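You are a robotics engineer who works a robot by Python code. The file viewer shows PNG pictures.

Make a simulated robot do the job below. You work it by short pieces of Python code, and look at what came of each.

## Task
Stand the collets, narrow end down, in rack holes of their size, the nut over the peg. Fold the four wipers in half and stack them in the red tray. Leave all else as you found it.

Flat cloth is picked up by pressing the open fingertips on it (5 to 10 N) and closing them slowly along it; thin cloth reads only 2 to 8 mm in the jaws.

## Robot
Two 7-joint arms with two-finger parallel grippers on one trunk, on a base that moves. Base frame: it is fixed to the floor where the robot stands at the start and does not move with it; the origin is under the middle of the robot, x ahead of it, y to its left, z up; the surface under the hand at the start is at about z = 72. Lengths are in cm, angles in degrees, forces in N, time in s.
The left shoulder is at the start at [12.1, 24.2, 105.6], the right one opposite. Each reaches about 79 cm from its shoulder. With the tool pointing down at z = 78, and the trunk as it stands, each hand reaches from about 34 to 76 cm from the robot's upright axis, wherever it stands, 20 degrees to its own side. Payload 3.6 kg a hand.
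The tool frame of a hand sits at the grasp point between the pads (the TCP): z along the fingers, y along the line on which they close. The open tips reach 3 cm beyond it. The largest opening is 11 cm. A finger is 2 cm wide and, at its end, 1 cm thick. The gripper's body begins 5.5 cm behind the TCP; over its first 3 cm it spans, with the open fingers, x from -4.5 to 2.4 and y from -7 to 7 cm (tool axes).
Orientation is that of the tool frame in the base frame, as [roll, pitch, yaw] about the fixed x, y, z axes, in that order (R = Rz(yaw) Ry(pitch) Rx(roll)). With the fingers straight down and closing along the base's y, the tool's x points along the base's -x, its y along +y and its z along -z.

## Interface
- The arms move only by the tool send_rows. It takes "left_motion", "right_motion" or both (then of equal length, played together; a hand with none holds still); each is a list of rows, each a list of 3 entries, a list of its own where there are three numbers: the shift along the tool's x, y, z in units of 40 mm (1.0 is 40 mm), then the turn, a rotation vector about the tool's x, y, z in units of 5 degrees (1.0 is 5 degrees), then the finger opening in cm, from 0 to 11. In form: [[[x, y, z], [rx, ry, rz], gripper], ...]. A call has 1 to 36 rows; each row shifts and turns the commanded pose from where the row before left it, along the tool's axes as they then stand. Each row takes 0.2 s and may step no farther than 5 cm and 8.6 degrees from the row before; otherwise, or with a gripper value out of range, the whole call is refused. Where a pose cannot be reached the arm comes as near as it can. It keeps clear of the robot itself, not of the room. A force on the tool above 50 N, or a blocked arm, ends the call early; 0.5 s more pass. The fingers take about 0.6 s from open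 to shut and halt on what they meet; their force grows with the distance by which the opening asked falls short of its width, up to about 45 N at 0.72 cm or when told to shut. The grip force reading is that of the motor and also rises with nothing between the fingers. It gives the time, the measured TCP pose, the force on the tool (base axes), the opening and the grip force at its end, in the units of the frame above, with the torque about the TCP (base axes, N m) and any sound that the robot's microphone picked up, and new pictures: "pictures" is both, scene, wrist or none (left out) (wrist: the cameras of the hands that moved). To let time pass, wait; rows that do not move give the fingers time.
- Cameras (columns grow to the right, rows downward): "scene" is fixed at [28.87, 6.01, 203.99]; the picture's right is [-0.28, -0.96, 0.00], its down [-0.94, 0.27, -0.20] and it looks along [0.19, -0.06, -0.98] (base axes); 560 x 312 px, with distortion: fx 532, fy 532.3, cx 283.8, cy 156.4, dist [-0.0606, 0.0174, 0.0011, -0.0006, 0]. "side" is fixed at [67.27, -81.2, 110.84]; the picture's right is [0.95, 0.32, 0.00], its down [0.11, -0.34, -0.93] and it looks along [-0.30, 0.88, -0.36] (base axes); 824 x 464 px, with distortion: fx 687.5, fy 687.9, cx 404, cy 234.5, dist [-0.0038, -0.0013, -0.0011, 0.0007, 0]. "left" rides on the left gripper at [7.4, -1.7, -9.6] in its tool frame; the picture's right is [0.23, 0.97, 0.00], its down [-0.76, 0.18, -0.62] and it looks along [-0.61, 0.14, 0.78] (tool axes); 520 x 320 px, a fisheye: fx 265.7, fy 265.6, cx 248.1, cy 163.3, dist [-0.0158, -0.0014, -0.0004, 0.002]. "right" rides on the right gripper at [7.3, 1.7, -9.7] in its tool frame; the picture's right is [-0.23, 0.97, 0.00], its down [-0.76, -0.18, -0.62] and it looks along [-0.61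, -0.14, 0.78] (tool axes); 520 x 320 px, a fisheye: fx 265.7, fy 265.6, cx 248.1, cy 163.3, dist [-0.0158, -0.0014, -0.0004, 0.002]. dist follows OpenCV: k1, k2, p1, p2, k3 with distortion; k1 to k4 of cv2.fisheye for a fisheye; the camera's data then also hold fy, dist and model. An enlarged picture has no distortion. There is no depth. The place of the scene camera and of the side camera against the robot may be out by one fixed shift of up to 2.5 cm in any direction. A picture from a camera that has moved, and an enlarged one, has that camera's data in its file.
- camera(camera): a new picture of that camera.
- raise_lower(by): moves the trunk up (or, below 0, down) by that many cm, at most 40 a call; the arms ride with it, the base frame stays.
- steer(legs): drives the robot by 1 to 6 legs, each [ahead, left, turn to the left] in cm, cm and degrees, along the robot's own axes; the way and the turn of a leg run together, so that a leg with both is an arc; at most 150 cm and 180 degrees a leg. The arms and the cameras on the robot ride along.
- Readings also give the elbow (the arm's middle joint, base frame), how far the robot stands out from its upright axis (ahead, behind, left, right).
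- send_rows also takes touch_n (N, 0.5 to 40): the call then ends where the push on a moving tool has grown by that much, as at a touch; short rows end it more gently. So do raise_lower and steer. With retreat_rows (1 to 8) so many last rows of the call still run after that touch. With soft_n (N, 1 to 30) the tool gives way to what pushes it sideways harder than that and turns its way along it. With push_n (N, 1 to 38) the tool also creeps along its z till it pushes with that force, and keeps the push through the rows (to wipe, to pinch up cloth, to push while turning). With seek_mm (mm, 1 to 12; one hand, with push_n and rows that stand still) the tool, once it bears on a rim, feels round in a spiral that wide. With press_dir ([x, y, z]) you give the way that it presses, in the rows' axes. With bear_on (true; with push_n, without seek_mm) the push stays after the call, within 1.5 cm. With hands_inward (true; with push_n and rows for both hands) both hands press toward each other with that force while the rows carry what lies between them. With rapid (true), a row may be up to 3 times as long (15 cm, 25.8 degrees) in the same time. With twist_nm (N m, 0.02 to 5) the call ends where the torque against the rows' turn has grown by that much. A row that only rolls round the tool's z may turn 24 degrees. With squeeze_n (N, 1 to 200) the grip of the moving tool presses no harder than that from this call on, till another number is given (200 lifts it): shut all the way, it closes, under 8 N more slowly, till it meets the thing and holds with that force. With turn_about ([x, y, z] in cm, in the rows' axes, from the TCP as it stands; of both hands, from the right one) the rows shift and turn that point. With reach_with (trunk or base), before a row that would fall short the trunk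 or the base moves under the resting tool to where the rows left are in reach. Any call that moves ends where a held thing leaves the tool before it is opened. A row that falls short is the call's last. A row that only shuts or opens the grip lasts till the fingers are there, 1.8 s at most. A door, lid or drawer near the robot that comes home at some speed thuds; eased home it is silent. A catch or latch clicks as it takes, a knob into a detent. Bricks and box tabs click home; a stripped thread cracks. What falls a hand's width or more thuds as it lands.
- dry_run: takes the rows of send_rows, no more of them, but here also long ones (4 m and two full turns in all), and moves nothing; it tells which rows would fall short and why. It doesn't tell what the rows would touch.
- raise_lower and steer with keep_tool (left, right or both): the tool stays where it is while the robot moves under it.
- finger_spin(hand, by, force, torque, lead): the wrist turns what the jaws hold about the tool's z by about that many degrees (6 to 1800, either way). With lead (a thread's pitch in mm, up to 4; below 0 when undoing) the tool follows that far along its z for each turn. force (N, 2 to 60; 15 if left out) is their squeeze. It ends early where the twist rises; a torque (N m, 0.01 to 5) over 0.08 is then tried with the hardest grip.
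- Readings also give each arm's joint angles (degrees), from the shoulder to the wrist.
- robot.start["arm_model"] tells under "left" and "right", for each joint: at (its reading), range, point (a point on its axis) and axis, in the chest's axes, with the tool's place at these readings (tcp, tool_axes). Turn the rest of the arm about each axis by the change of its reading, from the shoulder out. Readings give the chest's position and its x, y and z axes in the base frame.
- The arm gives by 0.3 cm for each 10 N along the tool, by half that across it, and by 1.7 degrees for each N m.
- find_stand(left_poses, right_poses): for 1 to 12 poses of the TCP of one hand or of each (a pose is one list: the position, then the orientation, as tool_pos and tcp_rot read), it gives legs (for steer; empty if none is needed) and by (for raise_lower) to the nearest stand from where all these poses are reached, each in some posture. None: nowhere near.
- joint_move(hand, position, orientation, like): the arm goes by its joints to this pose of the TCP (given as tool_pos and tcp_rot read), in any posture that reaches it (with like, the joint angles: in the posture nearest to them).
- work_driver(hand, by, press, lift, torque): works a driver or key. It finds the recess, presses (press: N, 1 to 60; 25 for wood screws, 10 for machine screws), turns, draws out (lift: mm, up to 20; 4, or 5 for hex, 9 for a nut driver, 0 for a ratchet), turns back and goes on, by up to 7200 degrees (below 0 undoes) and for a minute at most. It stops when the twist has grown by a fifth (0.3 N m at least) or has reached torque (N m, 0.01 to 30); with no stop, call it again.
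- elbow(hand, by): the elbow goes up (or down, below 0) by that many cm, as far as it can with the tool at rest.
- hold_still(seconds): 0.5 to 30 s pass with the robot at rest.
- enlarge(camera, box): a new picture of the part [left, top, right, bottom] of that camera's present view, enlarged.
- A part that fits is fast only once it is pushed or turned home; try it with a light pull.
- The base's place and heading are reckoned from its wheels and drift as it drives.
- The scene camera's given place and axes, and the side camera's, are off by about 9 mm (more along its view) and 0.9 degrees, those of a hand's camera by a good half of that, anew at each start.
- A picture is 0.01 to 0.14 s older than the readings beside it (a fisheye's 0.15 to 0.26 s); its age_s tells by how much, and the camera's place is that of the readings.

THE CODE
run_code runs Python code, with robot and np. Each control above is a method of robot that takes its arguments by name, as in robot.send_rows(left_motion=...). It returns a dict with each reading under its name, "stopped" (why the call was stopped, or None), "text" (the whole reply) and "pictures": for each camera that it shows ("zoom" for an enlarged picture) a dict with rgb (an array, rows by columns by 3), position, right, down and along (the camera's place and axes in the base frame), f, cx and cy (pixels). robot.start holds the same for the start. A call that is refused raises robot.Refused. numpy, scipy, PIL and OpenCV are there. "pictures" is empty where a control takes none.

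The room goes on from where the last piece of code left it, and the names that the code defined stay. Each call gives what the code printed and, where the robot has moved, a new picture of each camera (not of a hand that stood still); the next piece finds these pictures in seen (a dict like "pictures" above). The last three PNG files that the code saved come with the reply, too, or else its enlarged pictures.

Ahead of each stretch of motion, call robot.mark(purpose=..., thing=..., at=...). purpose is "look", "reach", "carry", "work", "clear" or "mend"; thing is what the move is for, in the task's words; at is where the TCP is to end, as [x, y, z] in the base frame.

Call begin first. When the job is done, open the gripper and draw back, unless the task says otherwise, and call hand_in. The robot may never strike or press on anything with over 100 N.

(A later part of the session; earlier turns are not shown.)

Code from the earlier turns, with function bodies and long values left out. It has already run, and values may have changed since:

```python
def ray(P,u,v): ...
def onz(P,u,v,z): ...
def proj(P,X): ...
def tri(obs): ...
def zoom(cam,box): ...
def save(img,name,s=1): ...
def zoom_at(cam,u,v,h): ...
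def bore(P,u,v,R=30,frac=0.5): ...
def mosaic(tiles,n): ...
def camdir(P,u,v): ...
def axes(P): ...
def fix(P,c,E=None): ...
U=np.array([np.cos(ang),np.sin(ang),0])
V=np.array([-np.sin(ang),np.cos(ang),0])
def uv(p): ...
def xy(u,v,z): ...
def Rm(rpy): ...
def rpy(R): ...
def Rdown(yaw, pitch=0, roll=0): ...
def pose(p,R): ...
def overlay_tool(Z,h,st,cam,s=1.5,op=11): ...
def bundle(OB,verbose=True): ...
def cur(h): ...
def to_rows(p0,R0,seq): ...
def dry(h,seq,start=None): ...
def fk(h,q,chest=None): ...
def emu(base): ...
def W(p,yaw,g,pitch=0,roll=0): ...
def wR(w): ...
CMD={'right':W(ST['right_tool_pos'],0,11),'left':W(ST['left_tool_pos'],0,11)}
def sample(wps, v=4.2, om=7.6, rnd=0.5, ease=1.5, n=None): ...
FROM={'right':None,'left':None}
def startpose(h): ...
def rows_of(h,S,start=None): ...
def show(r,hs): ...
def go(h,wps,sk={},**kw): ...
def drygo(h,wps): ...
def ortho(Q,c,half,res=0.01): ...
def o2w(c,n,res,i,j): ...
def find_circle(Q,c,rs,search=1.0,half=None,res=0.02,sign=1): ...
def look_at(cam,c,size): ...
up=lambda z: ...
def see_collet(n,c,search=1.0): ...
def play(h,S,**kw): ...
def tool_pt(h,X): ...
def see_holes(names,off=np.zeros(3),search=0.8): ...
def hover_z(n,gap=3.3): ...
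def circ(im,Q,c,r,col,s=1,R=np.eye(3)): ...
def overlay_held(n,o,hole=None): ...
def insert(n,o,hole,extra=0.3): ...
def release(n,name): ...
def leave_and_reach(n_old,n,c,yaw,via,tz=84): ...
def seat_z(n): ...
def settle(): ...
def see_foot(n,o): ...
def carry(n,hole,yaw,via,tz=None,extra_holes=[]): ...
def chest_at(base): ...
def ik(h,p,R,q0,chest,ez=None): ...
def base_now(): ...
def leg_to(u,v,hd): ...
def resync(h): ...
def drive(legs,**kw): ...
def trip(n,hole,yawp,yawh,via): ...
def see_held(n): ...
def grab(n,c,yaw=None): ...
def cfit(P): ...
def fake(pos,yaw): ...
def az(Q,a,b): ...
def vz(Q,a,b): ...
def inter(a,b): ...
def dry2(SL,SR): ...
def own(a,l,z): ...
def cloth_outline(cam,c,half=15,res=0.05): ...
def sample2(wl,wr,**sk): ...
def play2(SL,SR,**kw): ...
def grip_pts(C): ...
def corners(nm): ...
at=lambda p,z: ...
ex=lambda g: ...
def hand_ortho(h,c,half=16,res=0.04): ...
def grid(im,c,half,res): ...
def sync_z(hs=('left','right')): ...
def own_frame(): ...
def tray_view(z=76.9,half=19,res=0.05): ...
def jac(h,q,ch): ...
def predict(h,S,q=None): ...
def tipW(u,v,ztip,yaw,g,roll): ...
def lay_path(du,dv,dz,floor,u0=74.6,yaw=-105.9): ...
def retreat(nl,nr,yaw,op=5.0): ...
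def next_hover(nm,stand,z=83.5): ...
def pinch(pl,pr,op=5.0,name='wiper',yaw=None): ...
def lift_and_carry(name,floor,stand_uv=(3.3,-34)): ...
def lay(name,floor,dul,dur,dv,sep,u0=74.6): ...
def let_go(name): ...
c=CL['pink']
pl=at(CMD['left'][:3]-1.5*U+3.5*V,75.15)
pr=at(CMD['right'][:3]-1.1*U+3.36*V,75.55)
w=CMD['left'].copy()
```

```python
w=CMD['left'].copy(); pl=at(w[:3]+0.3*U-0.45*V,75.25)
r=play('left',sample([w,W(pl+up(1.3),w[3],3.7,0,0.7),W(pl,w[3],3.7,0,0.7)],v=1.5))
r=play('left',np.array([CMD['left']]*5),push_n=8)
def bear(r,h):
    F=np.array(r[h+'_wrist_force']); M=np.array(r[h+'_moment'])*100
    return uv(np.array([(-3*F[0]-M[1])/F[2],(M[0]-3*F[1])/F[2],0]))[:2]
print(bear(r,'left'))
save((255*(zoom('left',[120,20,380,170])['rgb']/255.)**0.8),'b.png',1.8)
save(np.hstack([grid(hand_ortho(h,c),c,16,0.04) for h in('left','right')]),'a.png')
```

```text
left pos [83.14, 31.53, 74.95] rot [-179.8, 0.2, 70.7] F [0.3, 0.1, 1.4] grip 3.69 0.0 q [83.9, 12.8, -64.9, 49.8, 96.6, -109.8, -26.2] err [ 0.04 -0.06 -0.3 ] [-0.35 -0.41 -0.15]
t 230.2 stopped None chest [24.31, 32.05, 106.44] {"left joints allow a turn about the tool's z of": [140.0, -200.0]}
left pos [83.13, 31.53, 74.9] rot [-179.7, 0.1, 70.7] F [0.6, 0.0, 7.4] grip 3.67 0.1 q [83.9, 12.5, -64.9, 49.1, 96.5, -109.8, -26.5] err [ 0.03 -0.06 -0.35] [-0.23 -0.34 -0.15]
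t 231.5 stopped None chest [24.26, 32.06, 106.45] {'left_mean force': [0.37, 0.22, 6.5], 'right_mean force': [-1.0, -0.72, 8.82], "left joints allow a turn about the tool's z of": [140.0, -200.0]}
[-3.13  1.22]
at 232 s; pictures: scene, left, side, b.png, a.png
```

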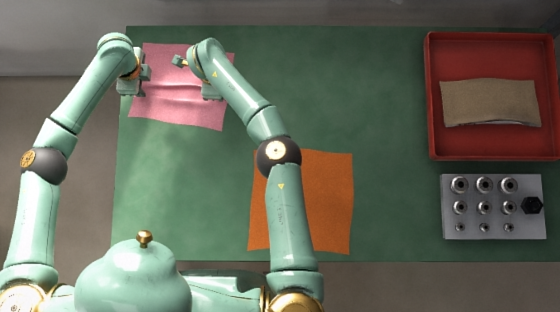

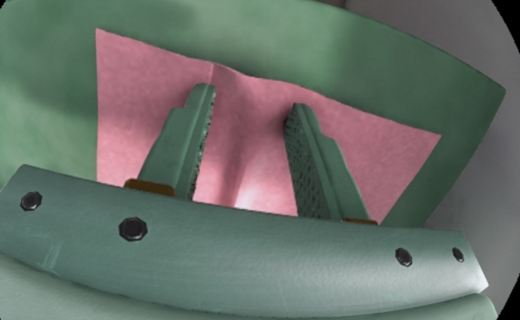

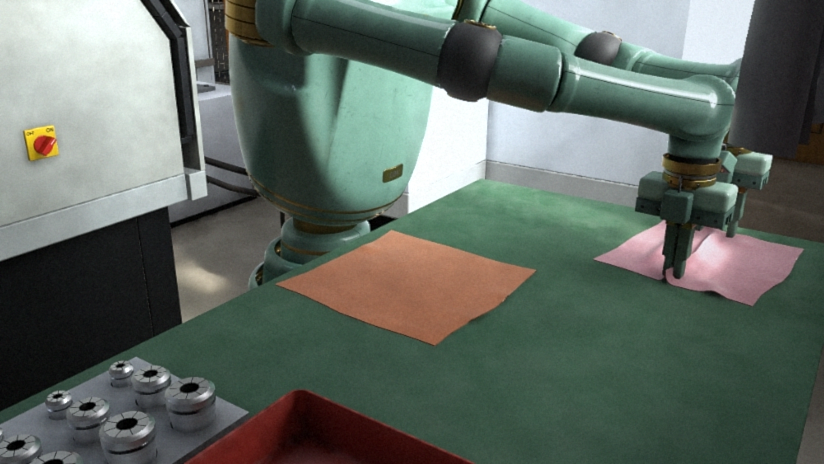

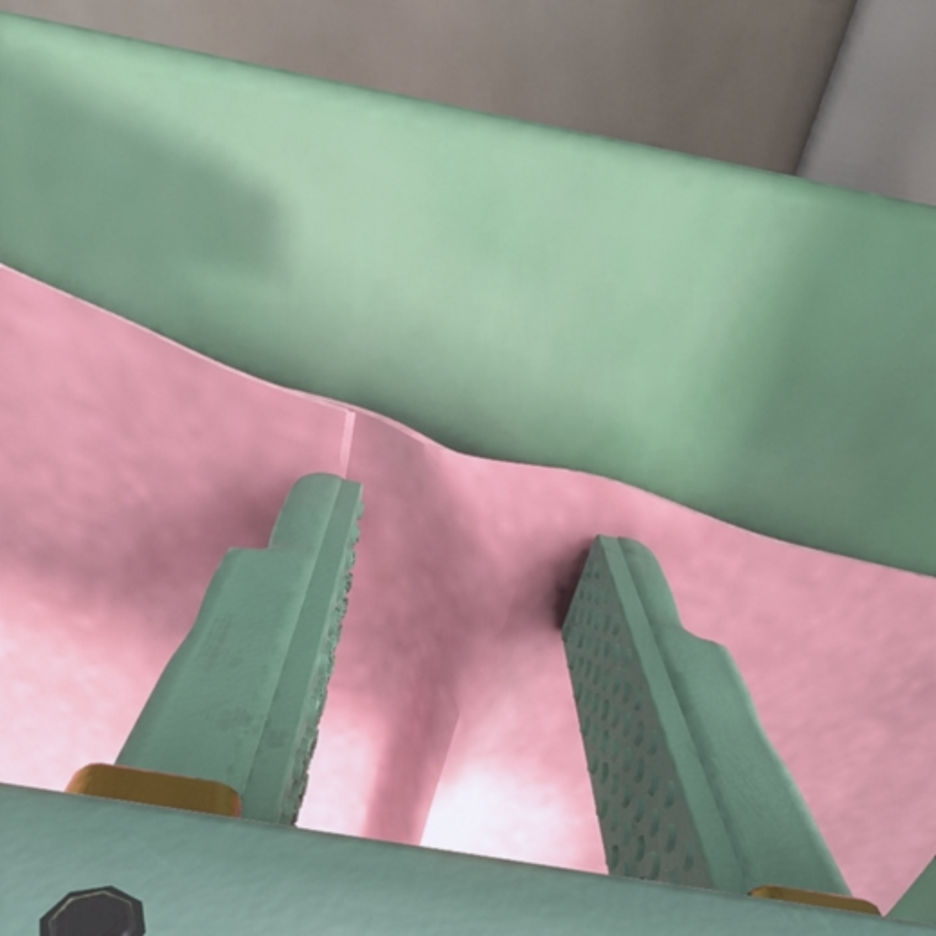

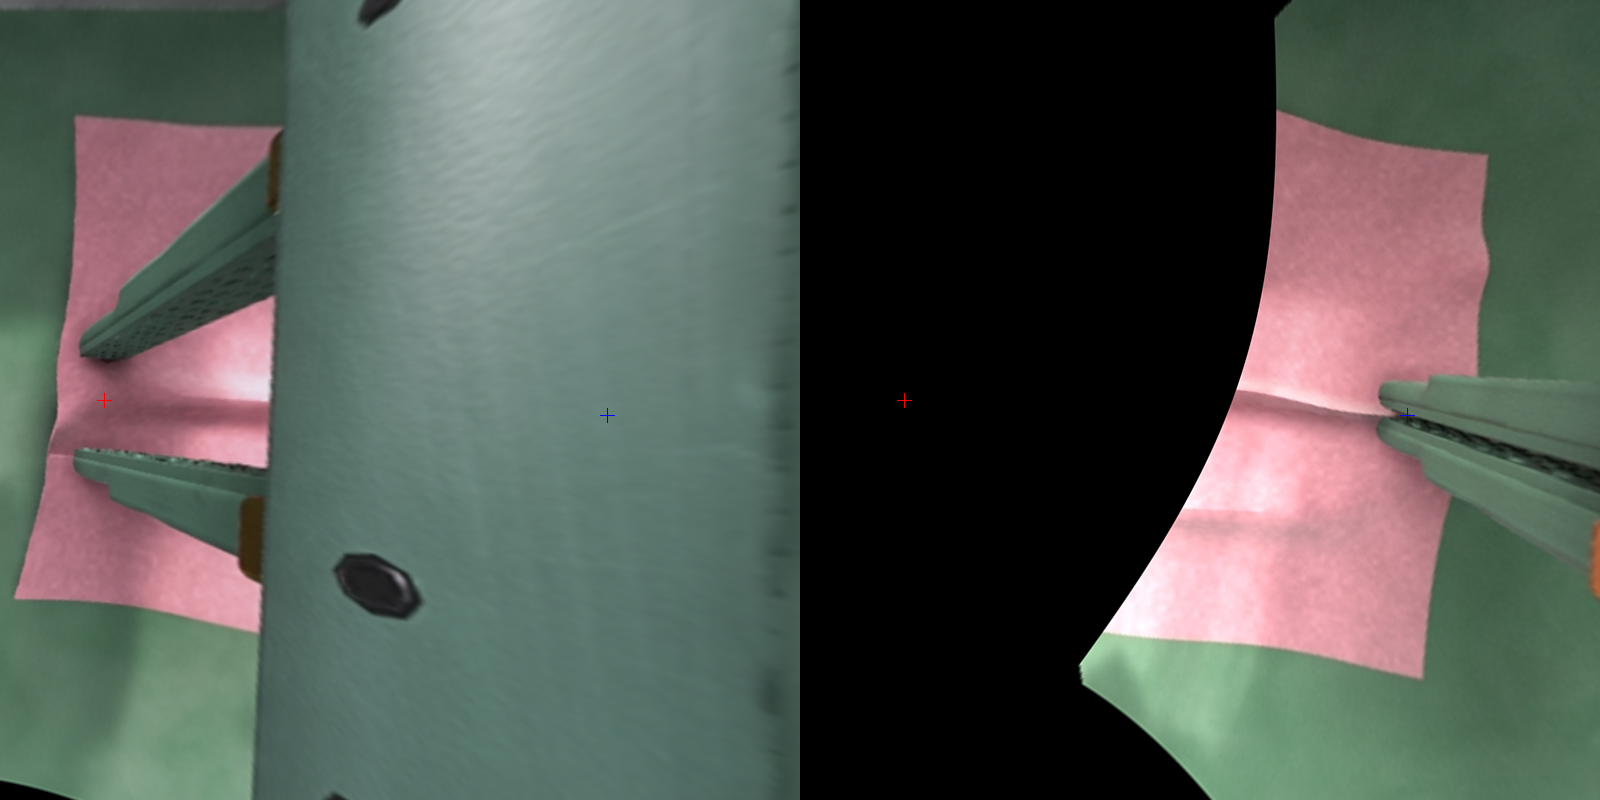

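```python
w=CMD['left'].copy(); w[2]=74.75; FROM['left']=(w[:3].copy(),wR(w)); CMD['left']=w.copy()
ydir=wR(w)[:,1]; ydir[2]=0
S=[W(w[:3]-ydir*d/2,w[3],3.7+d,0,0.7) for d in np.arange(0.6,4.3,0.6)]
r=play('left',np.array(S),push_n=4)
w=CMD['left'].copy(); w[2]=r['left_tool_pos'][2]-0.1; CMD['left']=w; FROM['left']=cur('left') if r['stopped'] else (w[:3].copy(),wR(w))
save((255*(zoom('left',[80,20,420,170])['rgb']/255.)**0.8),'b.png',1.8)
save(np.hstack([grid(hand_ortho(h,c),c,16,0.04) for h in('left','right')]),'a.png')
```

```text
left pos [81.2, 32.15, 74.94] rot [-179.9, -0.1, 70.8] F [3.0, -0.6, 4.2] grip 7.85 0.1 q [81.8, 17.0, -65.6, 59.8, 98.3, -112.3, -19.7] err [ 0.08 -0.13  0.19] [-0.1  -0.6  -0.05]
t 233.3 stopped None chest [24.3, 32.05, 106.44] {"left joints allow a turn about the tool's z of": [150.0, -190.0]}
at 233 s; pictures: scene, left, side, b.png, a.png
```

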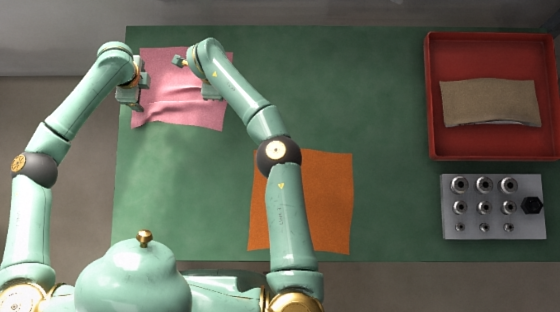

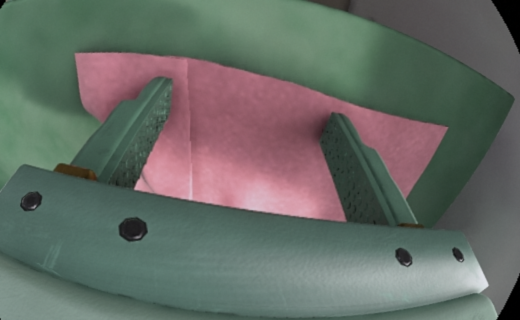

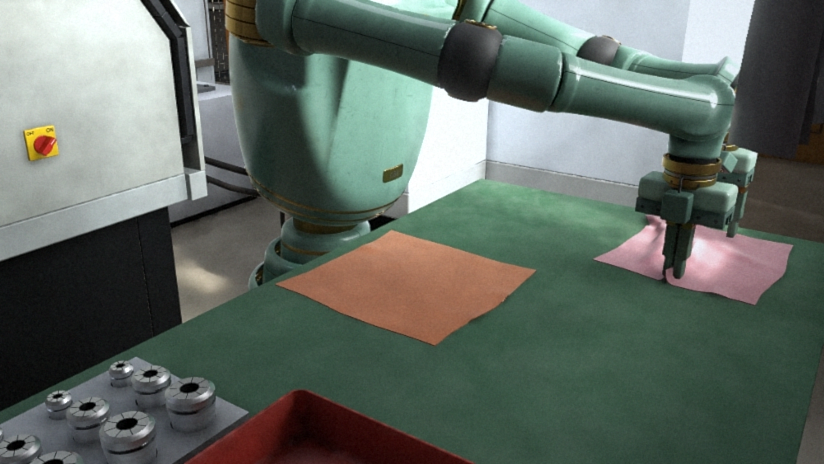

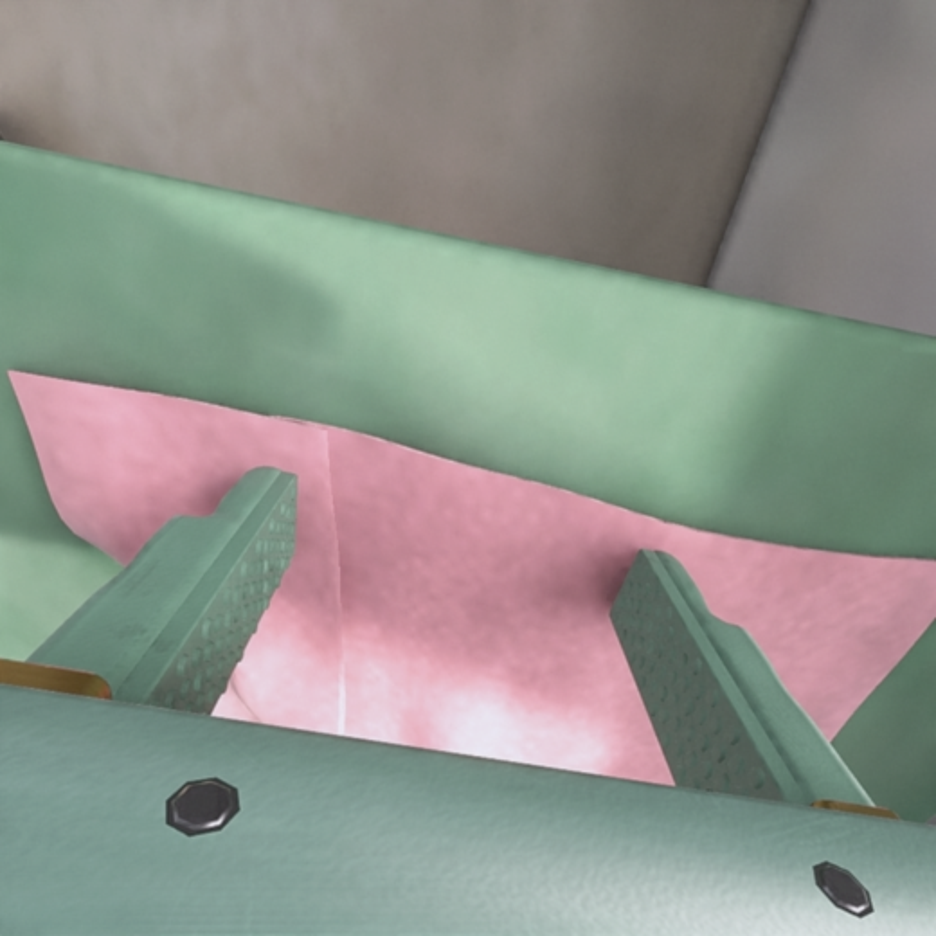

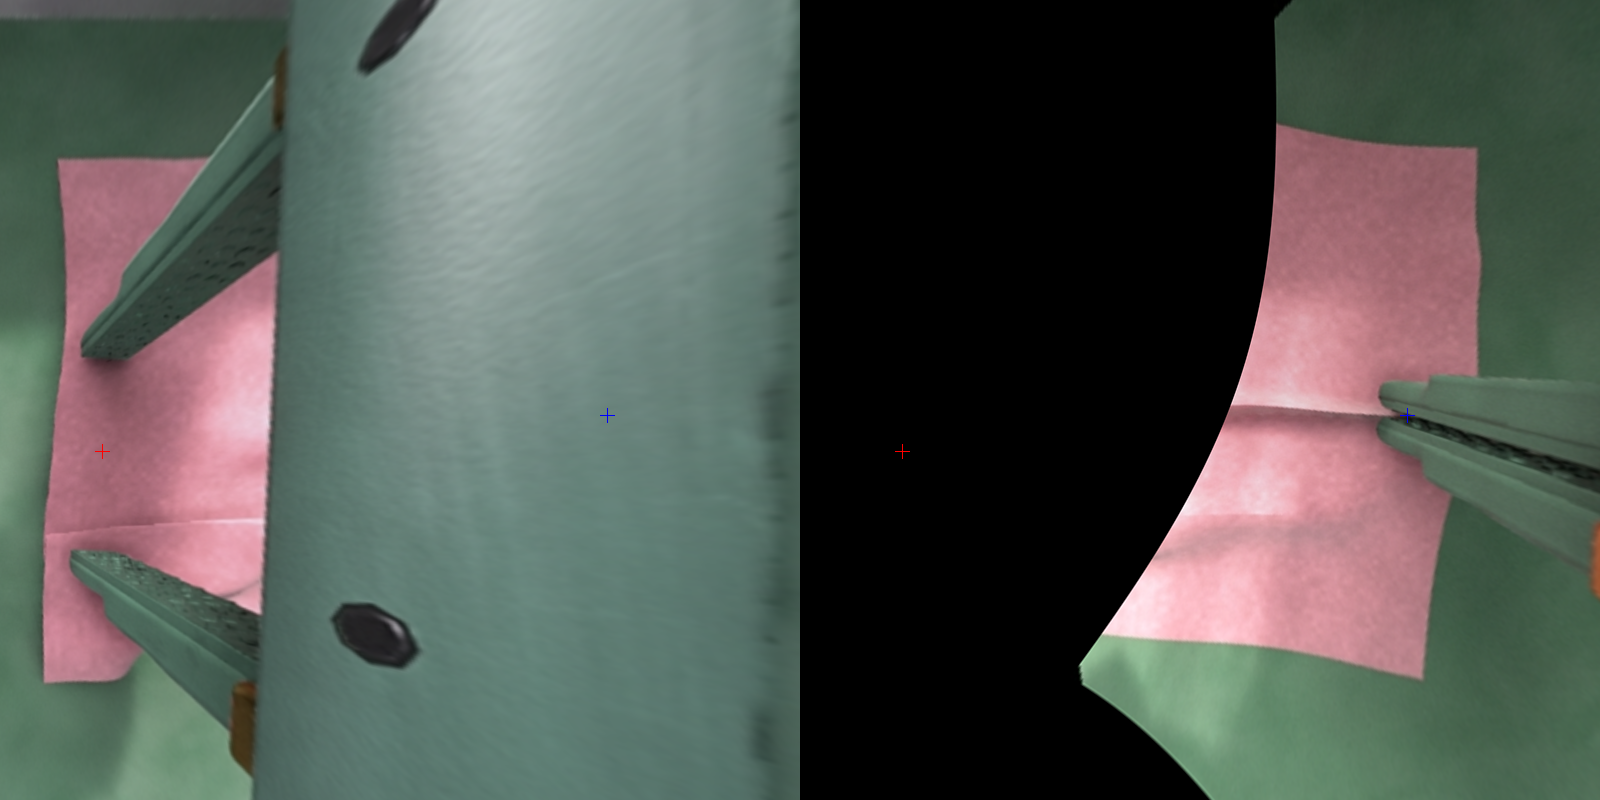

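```python
w=CMD['left'].copy(); pl=at(w[:3]-4.05*U+0.35*V,75.2)
r=play('left',sample([w,W(w[:3]+up(1.5),w[3],7.8,0,0.8),W(pl+up(1.2),w[3],4.4,0,0.8),W(pl+up(0.25),w[3],4.4,0,0.8)],v=1.5,rnd=0.25))
F0=np.array(r['left_wrist_force']); M0=np.array(r['left_moment']); print(F0,M0)
def bear(r,h,F0=0,M0=0):
    F=np.array(r[h+'_wrist_force'])-F0; M=(np.array(r[h+'_moment'])-M0)*100
    return uv(np.array([(-3*F[0]-M[1])/F[2],(M[0]-3*F[1])/F[2],0]))[:2]
r=play('left',np.array([CMD['left']]*6),push_n=7); print(bear(r,'left',F0,M0))
save((255*(zoom('left',[80,20,420,170])['rgb']/255.)**0.8),'b.png',1.8)
save(np.hstack([grid(hand_ortho(h,c),c,16,0.04) for h in('left','right')]),'a.png')
```

```text
left pos [77.35, 33.74, 75.32] rot [-179.8, -0.1, 70.7] F [0.3, -0.4, 0.1] grip 4.37 0.1 q [79.2, 24.5, -67.1, 76.3, 102.3, -115.7, -9.2] err [ 0.03  0.01 -0.13] [-0.1  -0.6  -0.15]
t 234.8 stopped None chest [24.32, 32.05, 106.44] {"left joints allow a turn about the tool's z of": [160.0, -190.0]}
[ 0.3 -0.4  0.1] [0.04 0.04 0.  ]
left pos [77.32, 33.73, 74.8] rot [-179.7, -0.1, 70.8] F [-0.3, 1.1, 7.6] grip 4.39 0.2 q [78.7, 24.2, -67.0, 75.7, 101.5, -115.1, -10.0] err [ 0.    0.   -0.65] [-0.07 -0.51 -0.05]
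t 236.2 stopped None chest [24.26, 32.06, 106.45] {'left_mean force': [0.02, 0.29, 4.82], 'right_mean force': [-1.12, -0.9, 8.87], "left joints allow a turn about the tool's z of": [160.0, -190.0]}
[-0.83  0.39]
at 236 s; pictures: scene, left, side, b.png, a.png
```

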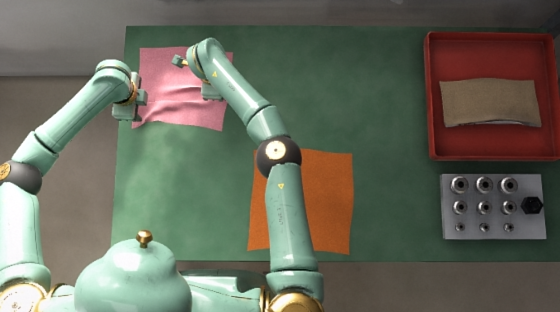

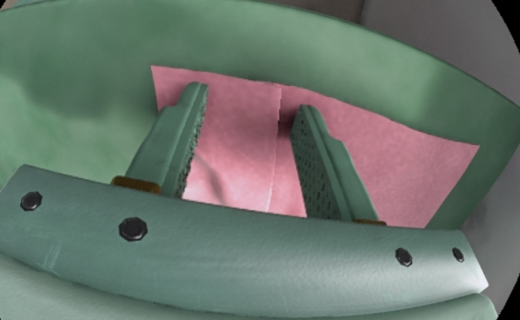

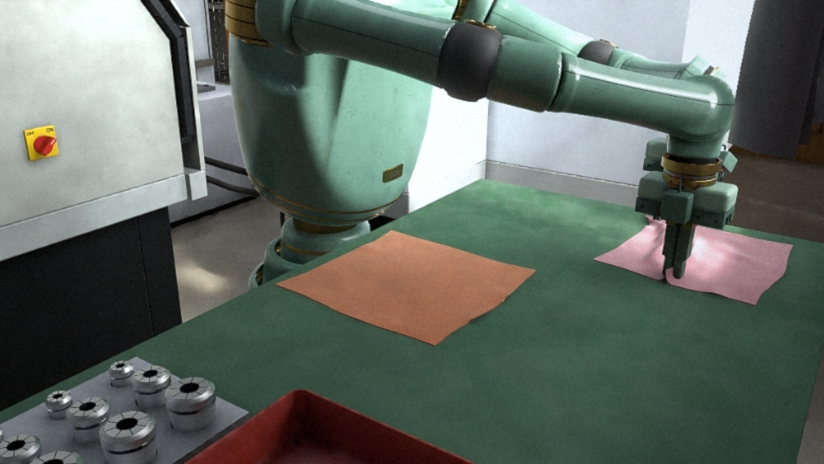

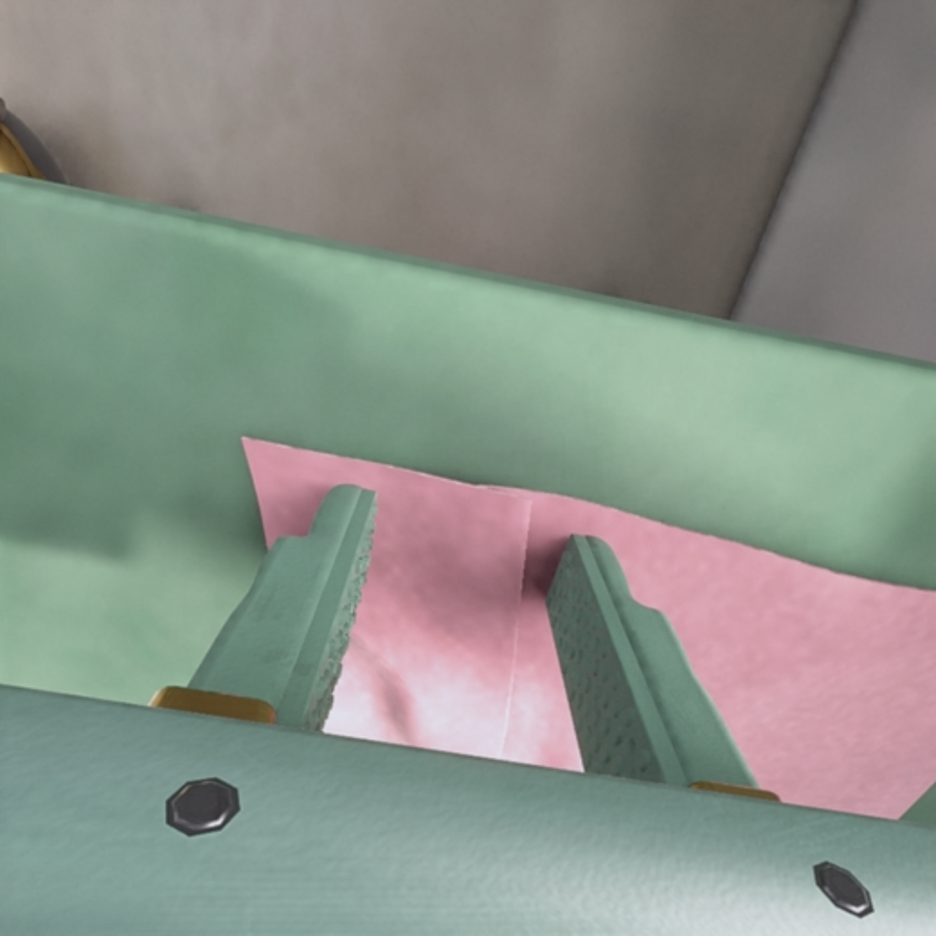

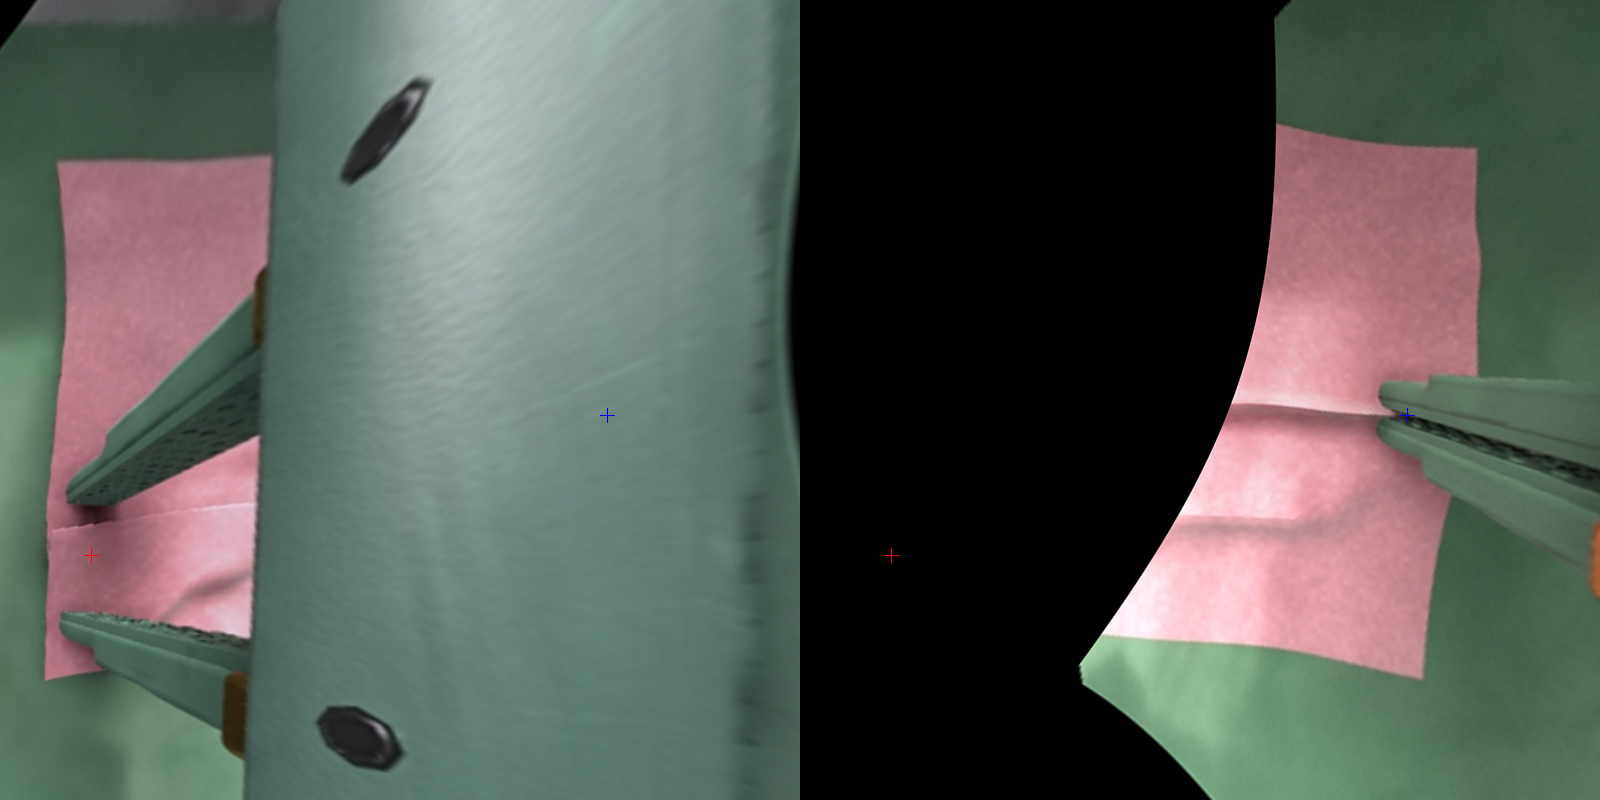

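```python
w=CMD['left'].copy(); w[2]=74.65; FROM['left']=(w[:3].copy(),wR(w)); CMD['left']=w.copy()
S=[W(w[:3]-ydir*d/2,w[3],4.4+d,0,0.8) for d in np.arange(0.6,3.7,0.6)]
r=play('left',np.array(S),push_n=7); print(bear(r,'left',F0,M0))
w=CMD['left'].copy(); w[2]=r['left_tool_pos'][2]-0.15; CMD['left']=w; FROM['left']=cur('left') if r['stopped'] else (w[:3].copy(),wR(w))
save((255*(zoom('left',[80,20,480,170])['rgb']/255.)**0.8),'b.png',1.8)
save(np.hstack([grid(hand_ortho(h,c),c,16,0.04) for h in('left','right')]),'a.png')
```

```text
left pos [75.85, 34.22, 74.84] rot [-180.0, 0.3, 70.9] F [5.1, -3.7, 8.0] grip 7.9 0.0 q [77.7, 26.9, -67.5, 81.3, 102.2, -115.1, -6.8] err [ 0.23 -0.1   0.19] [-0.55 -0.66  0.05]
t 237.9 stopped None chest [24.3, 32.03, 106.45] {"left joints allow a turn about the tool's z of": [170.0, -180.0]}
[-4.15  0.52]
at 238 s; pictures: scene, left, side, b.png, a.png
```

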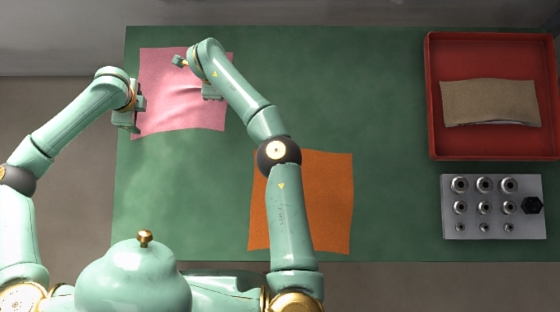

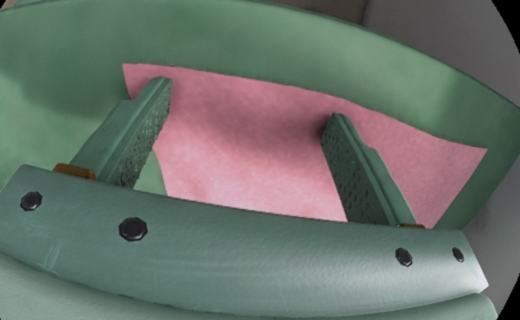

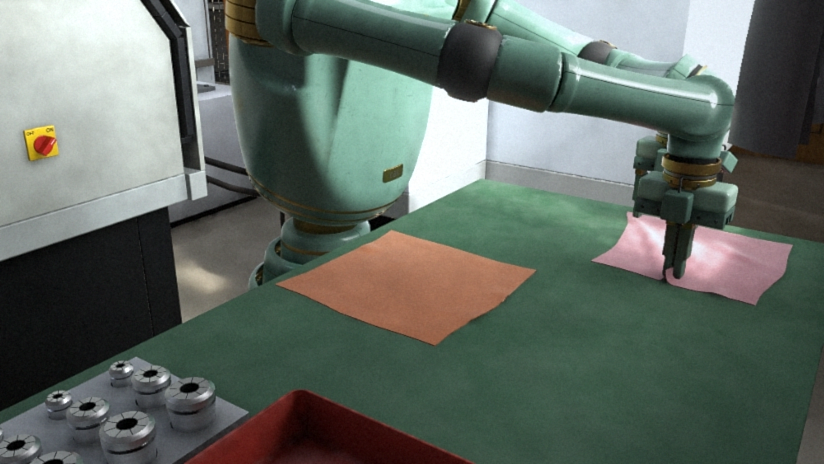

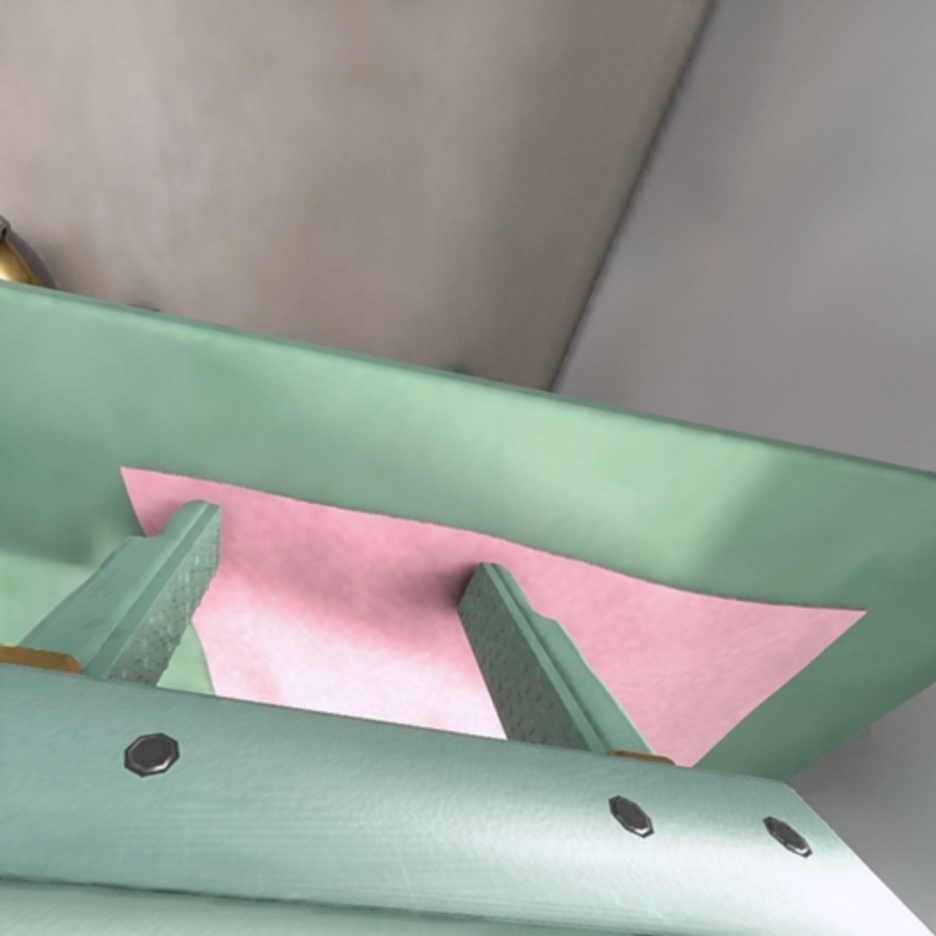

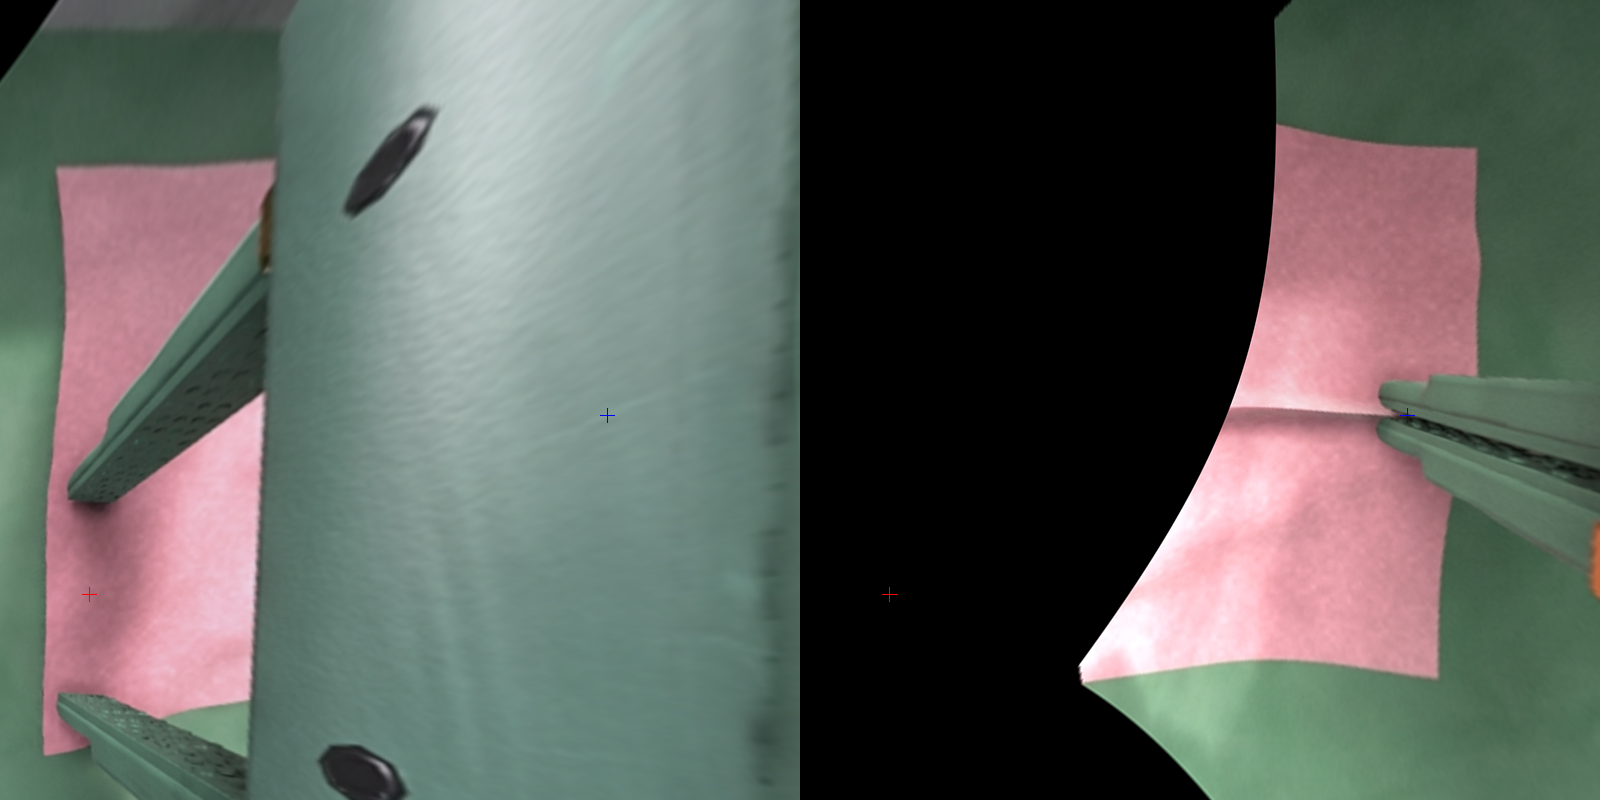

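```python
w=CMD['left'].copy(); pl=at(w[:3]+5.7*U-0.5*V,75.3)
r=play('left',sample([w,W(w[:3]+up(1.8),w[3],7.9,0,0.9),W(pl+up(1.3),-107.2,5,0,1.0),W(pl,-107.2,5,0,1.0)],v=1.7,rnd=0.25))
F0=np.array(r['left_wrist_force']); M0=np.array(r['left_moment']); print(F0,M0)
r=play('left',np.array([CMD['left']]*6),push_n=8); print(bear(r,'left',F0,M0))
save((255*(zoom('left',[40,20,480,170])['rgb']/255.)**0.8),'b.png',1.8)
save(np.hstack([grid(hand_ortho(h,c),c,16,0.04) for h in('left','right')]),'a.png')
```

```text
left pos [80.99, 32.26, 75.17] rot [-179.2, 0.3, 72.6] F [0.1, -0.4, 0.1] grip 5.02 0.1 q [82.0, 17.5, -65.6, 60.4, 99.8, -113.2, -17.3] err [ 0.03 -0.02 -0.13] [-0.35 -0.1  -0.2 ]
t 239.7 stopped None chest [24.32, 32.05, 106.44] {"left joints allow a turn about the tool's z of": [150.0, -190.0]}
[ 0.1 -0.4  0.1] [0.06 0.02 0.  ]
left pos [80.96, 32.27, 74.79] rot [-179.6, 0.1, 72.6] F [-2.2, 1.4, 8.9] grip 5.02 0.0 q [81.5, 17.3, -65.7, 60.2, 98.7, -112.3, -17.7] err [-0.   -0.01 -0.51] [-0.27 -0.54 -0.2 ]
t 241.1 stopped None chest [24.25, 32.06, 106.45] {'left_mean force': [-1.45, 0.61, 5.89], 'right_mean force': [-0.7, -0.85, 8.59], "left joints allow a turn about the tool's z of": [150.0, -190.0]}
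[-0.01  0.42]
at 241 s; pictures: scene, left, side, b.png, a.png
```

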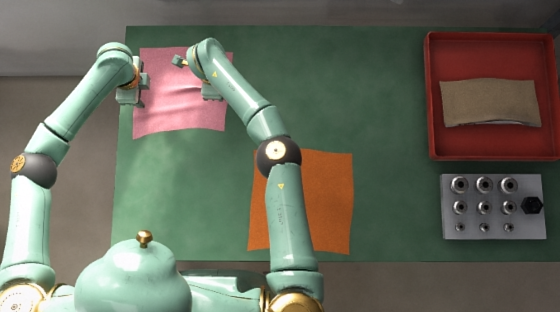

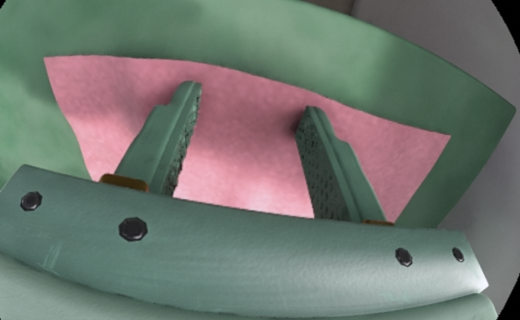

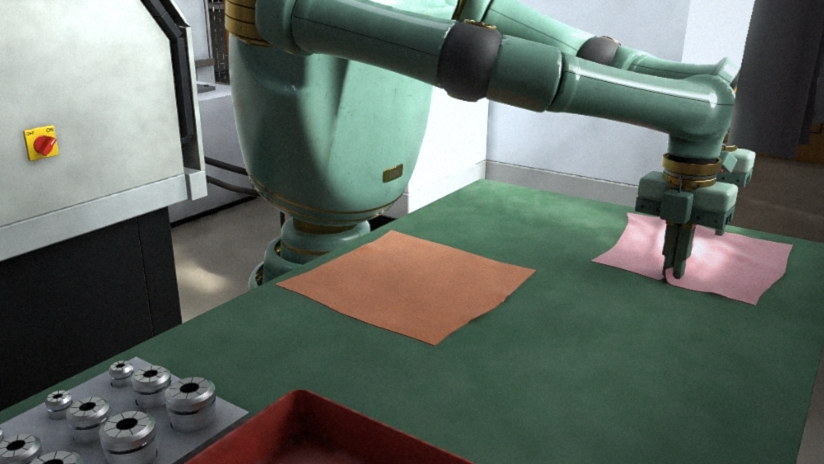

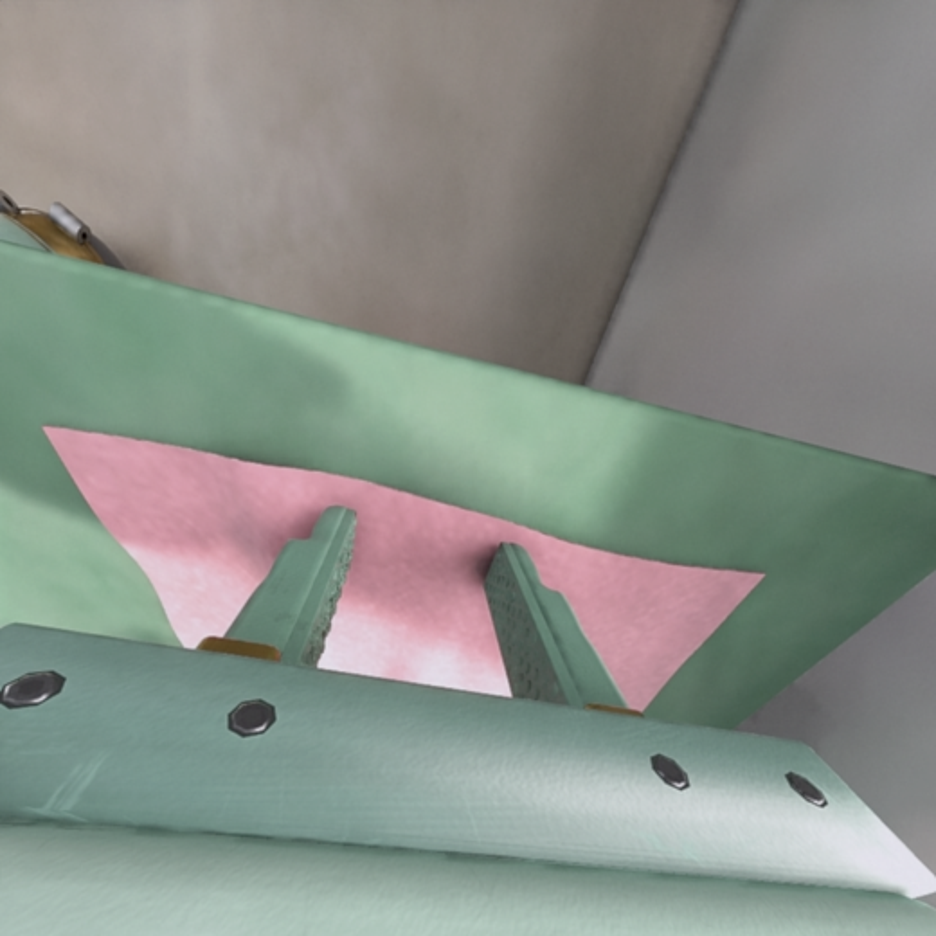

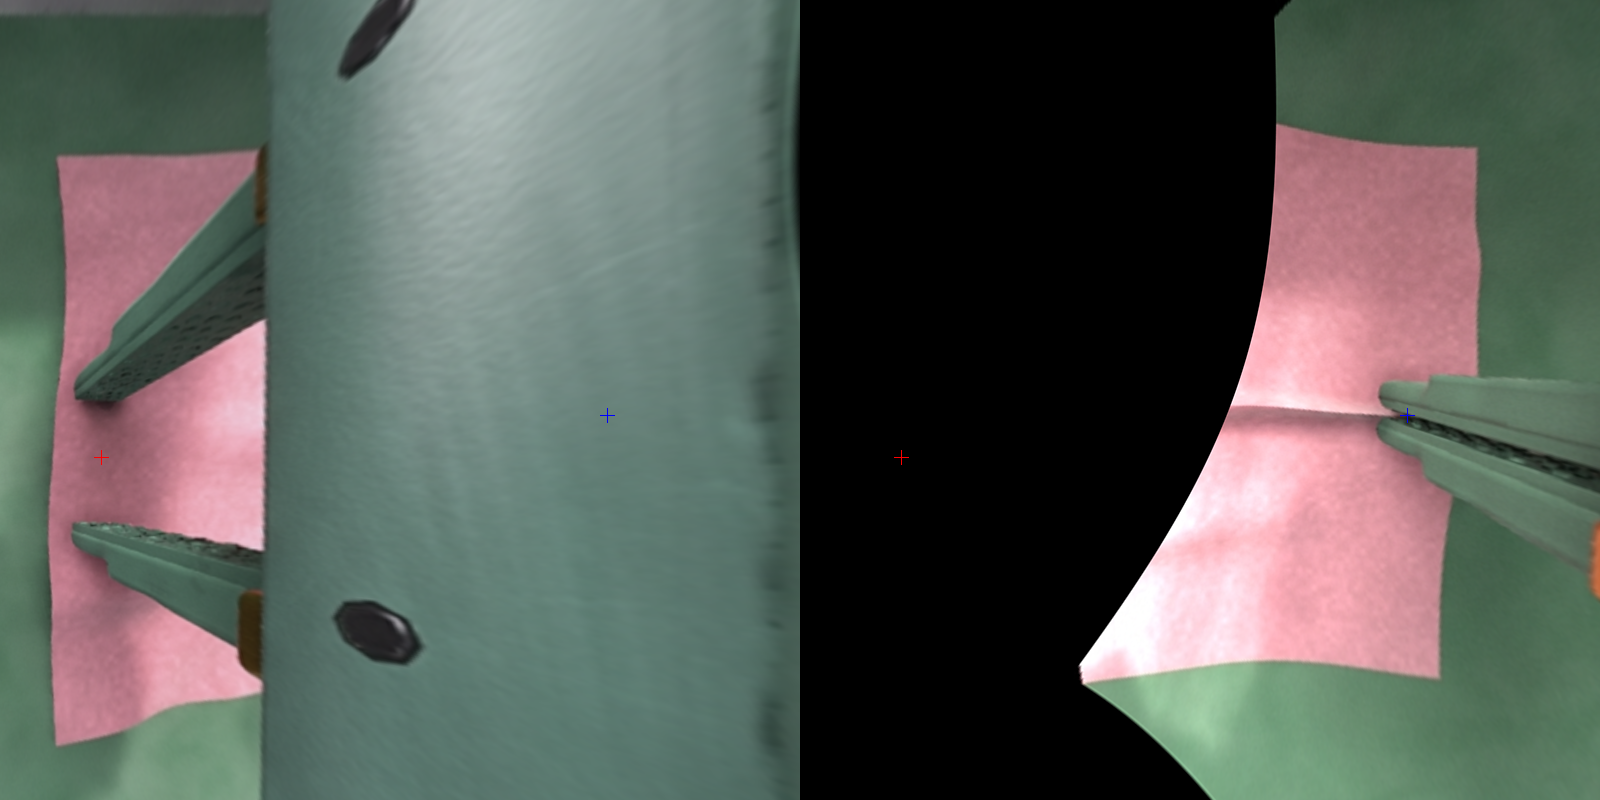

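```python
robot.mark(purpose='work',thing='pink wiper',at=[float(a) for a in cur('left')[0]])
w=CMD['left'].copy(); w[2]=74.6; FROM['left']=(w[:3].copy(),wR(w)); CMD['left']=w.copy()
r=play('left',np.array([W(w[:3],w[3],g,0,1.0) for g in [4.3,3.6,2.9,2.2,1.5,0,0]]),push_n=8)
CMD['left'][2]=r['left_tool_pos'][2]-0.2; FROM['left']=cur('left') if r['stopped'] else (CMD['left'][:3].copy(),wR(CMD['left']))
save((255*(zoom('left',[170,40,330,150])['rgb']/255.)**0.8),'b.png',1.6)
save(np.hstack([grid(hand_ortho(h,c),c,16,0.04) for h in('left','right')]),'a.png')
```

```text
left pos [80.98, 32.18, 74.81] rot [-179.7, 0.4, 72.7] F [-1.9, -0.9, 8.3] grip 0.17 45.5 q [81.5, 17.3, -65.5, 60.3, 98.7, -112.1, -17.7] err [ 0.02 -0.1   0.21] [-0.59 -0.55 -0.1 ]
t 244.1 stopped None chest [24.25, 32.05, 106.45] {'left_mean force': [-0.7, -0.17, 7.99], 'right_mean force': [-0.5, -0.66, 8.42], "left joints allow a turn about the tool's z of": [150.0, -190.0]}
at 244 s; pictures: scene, left, side, b.png, a.png
```

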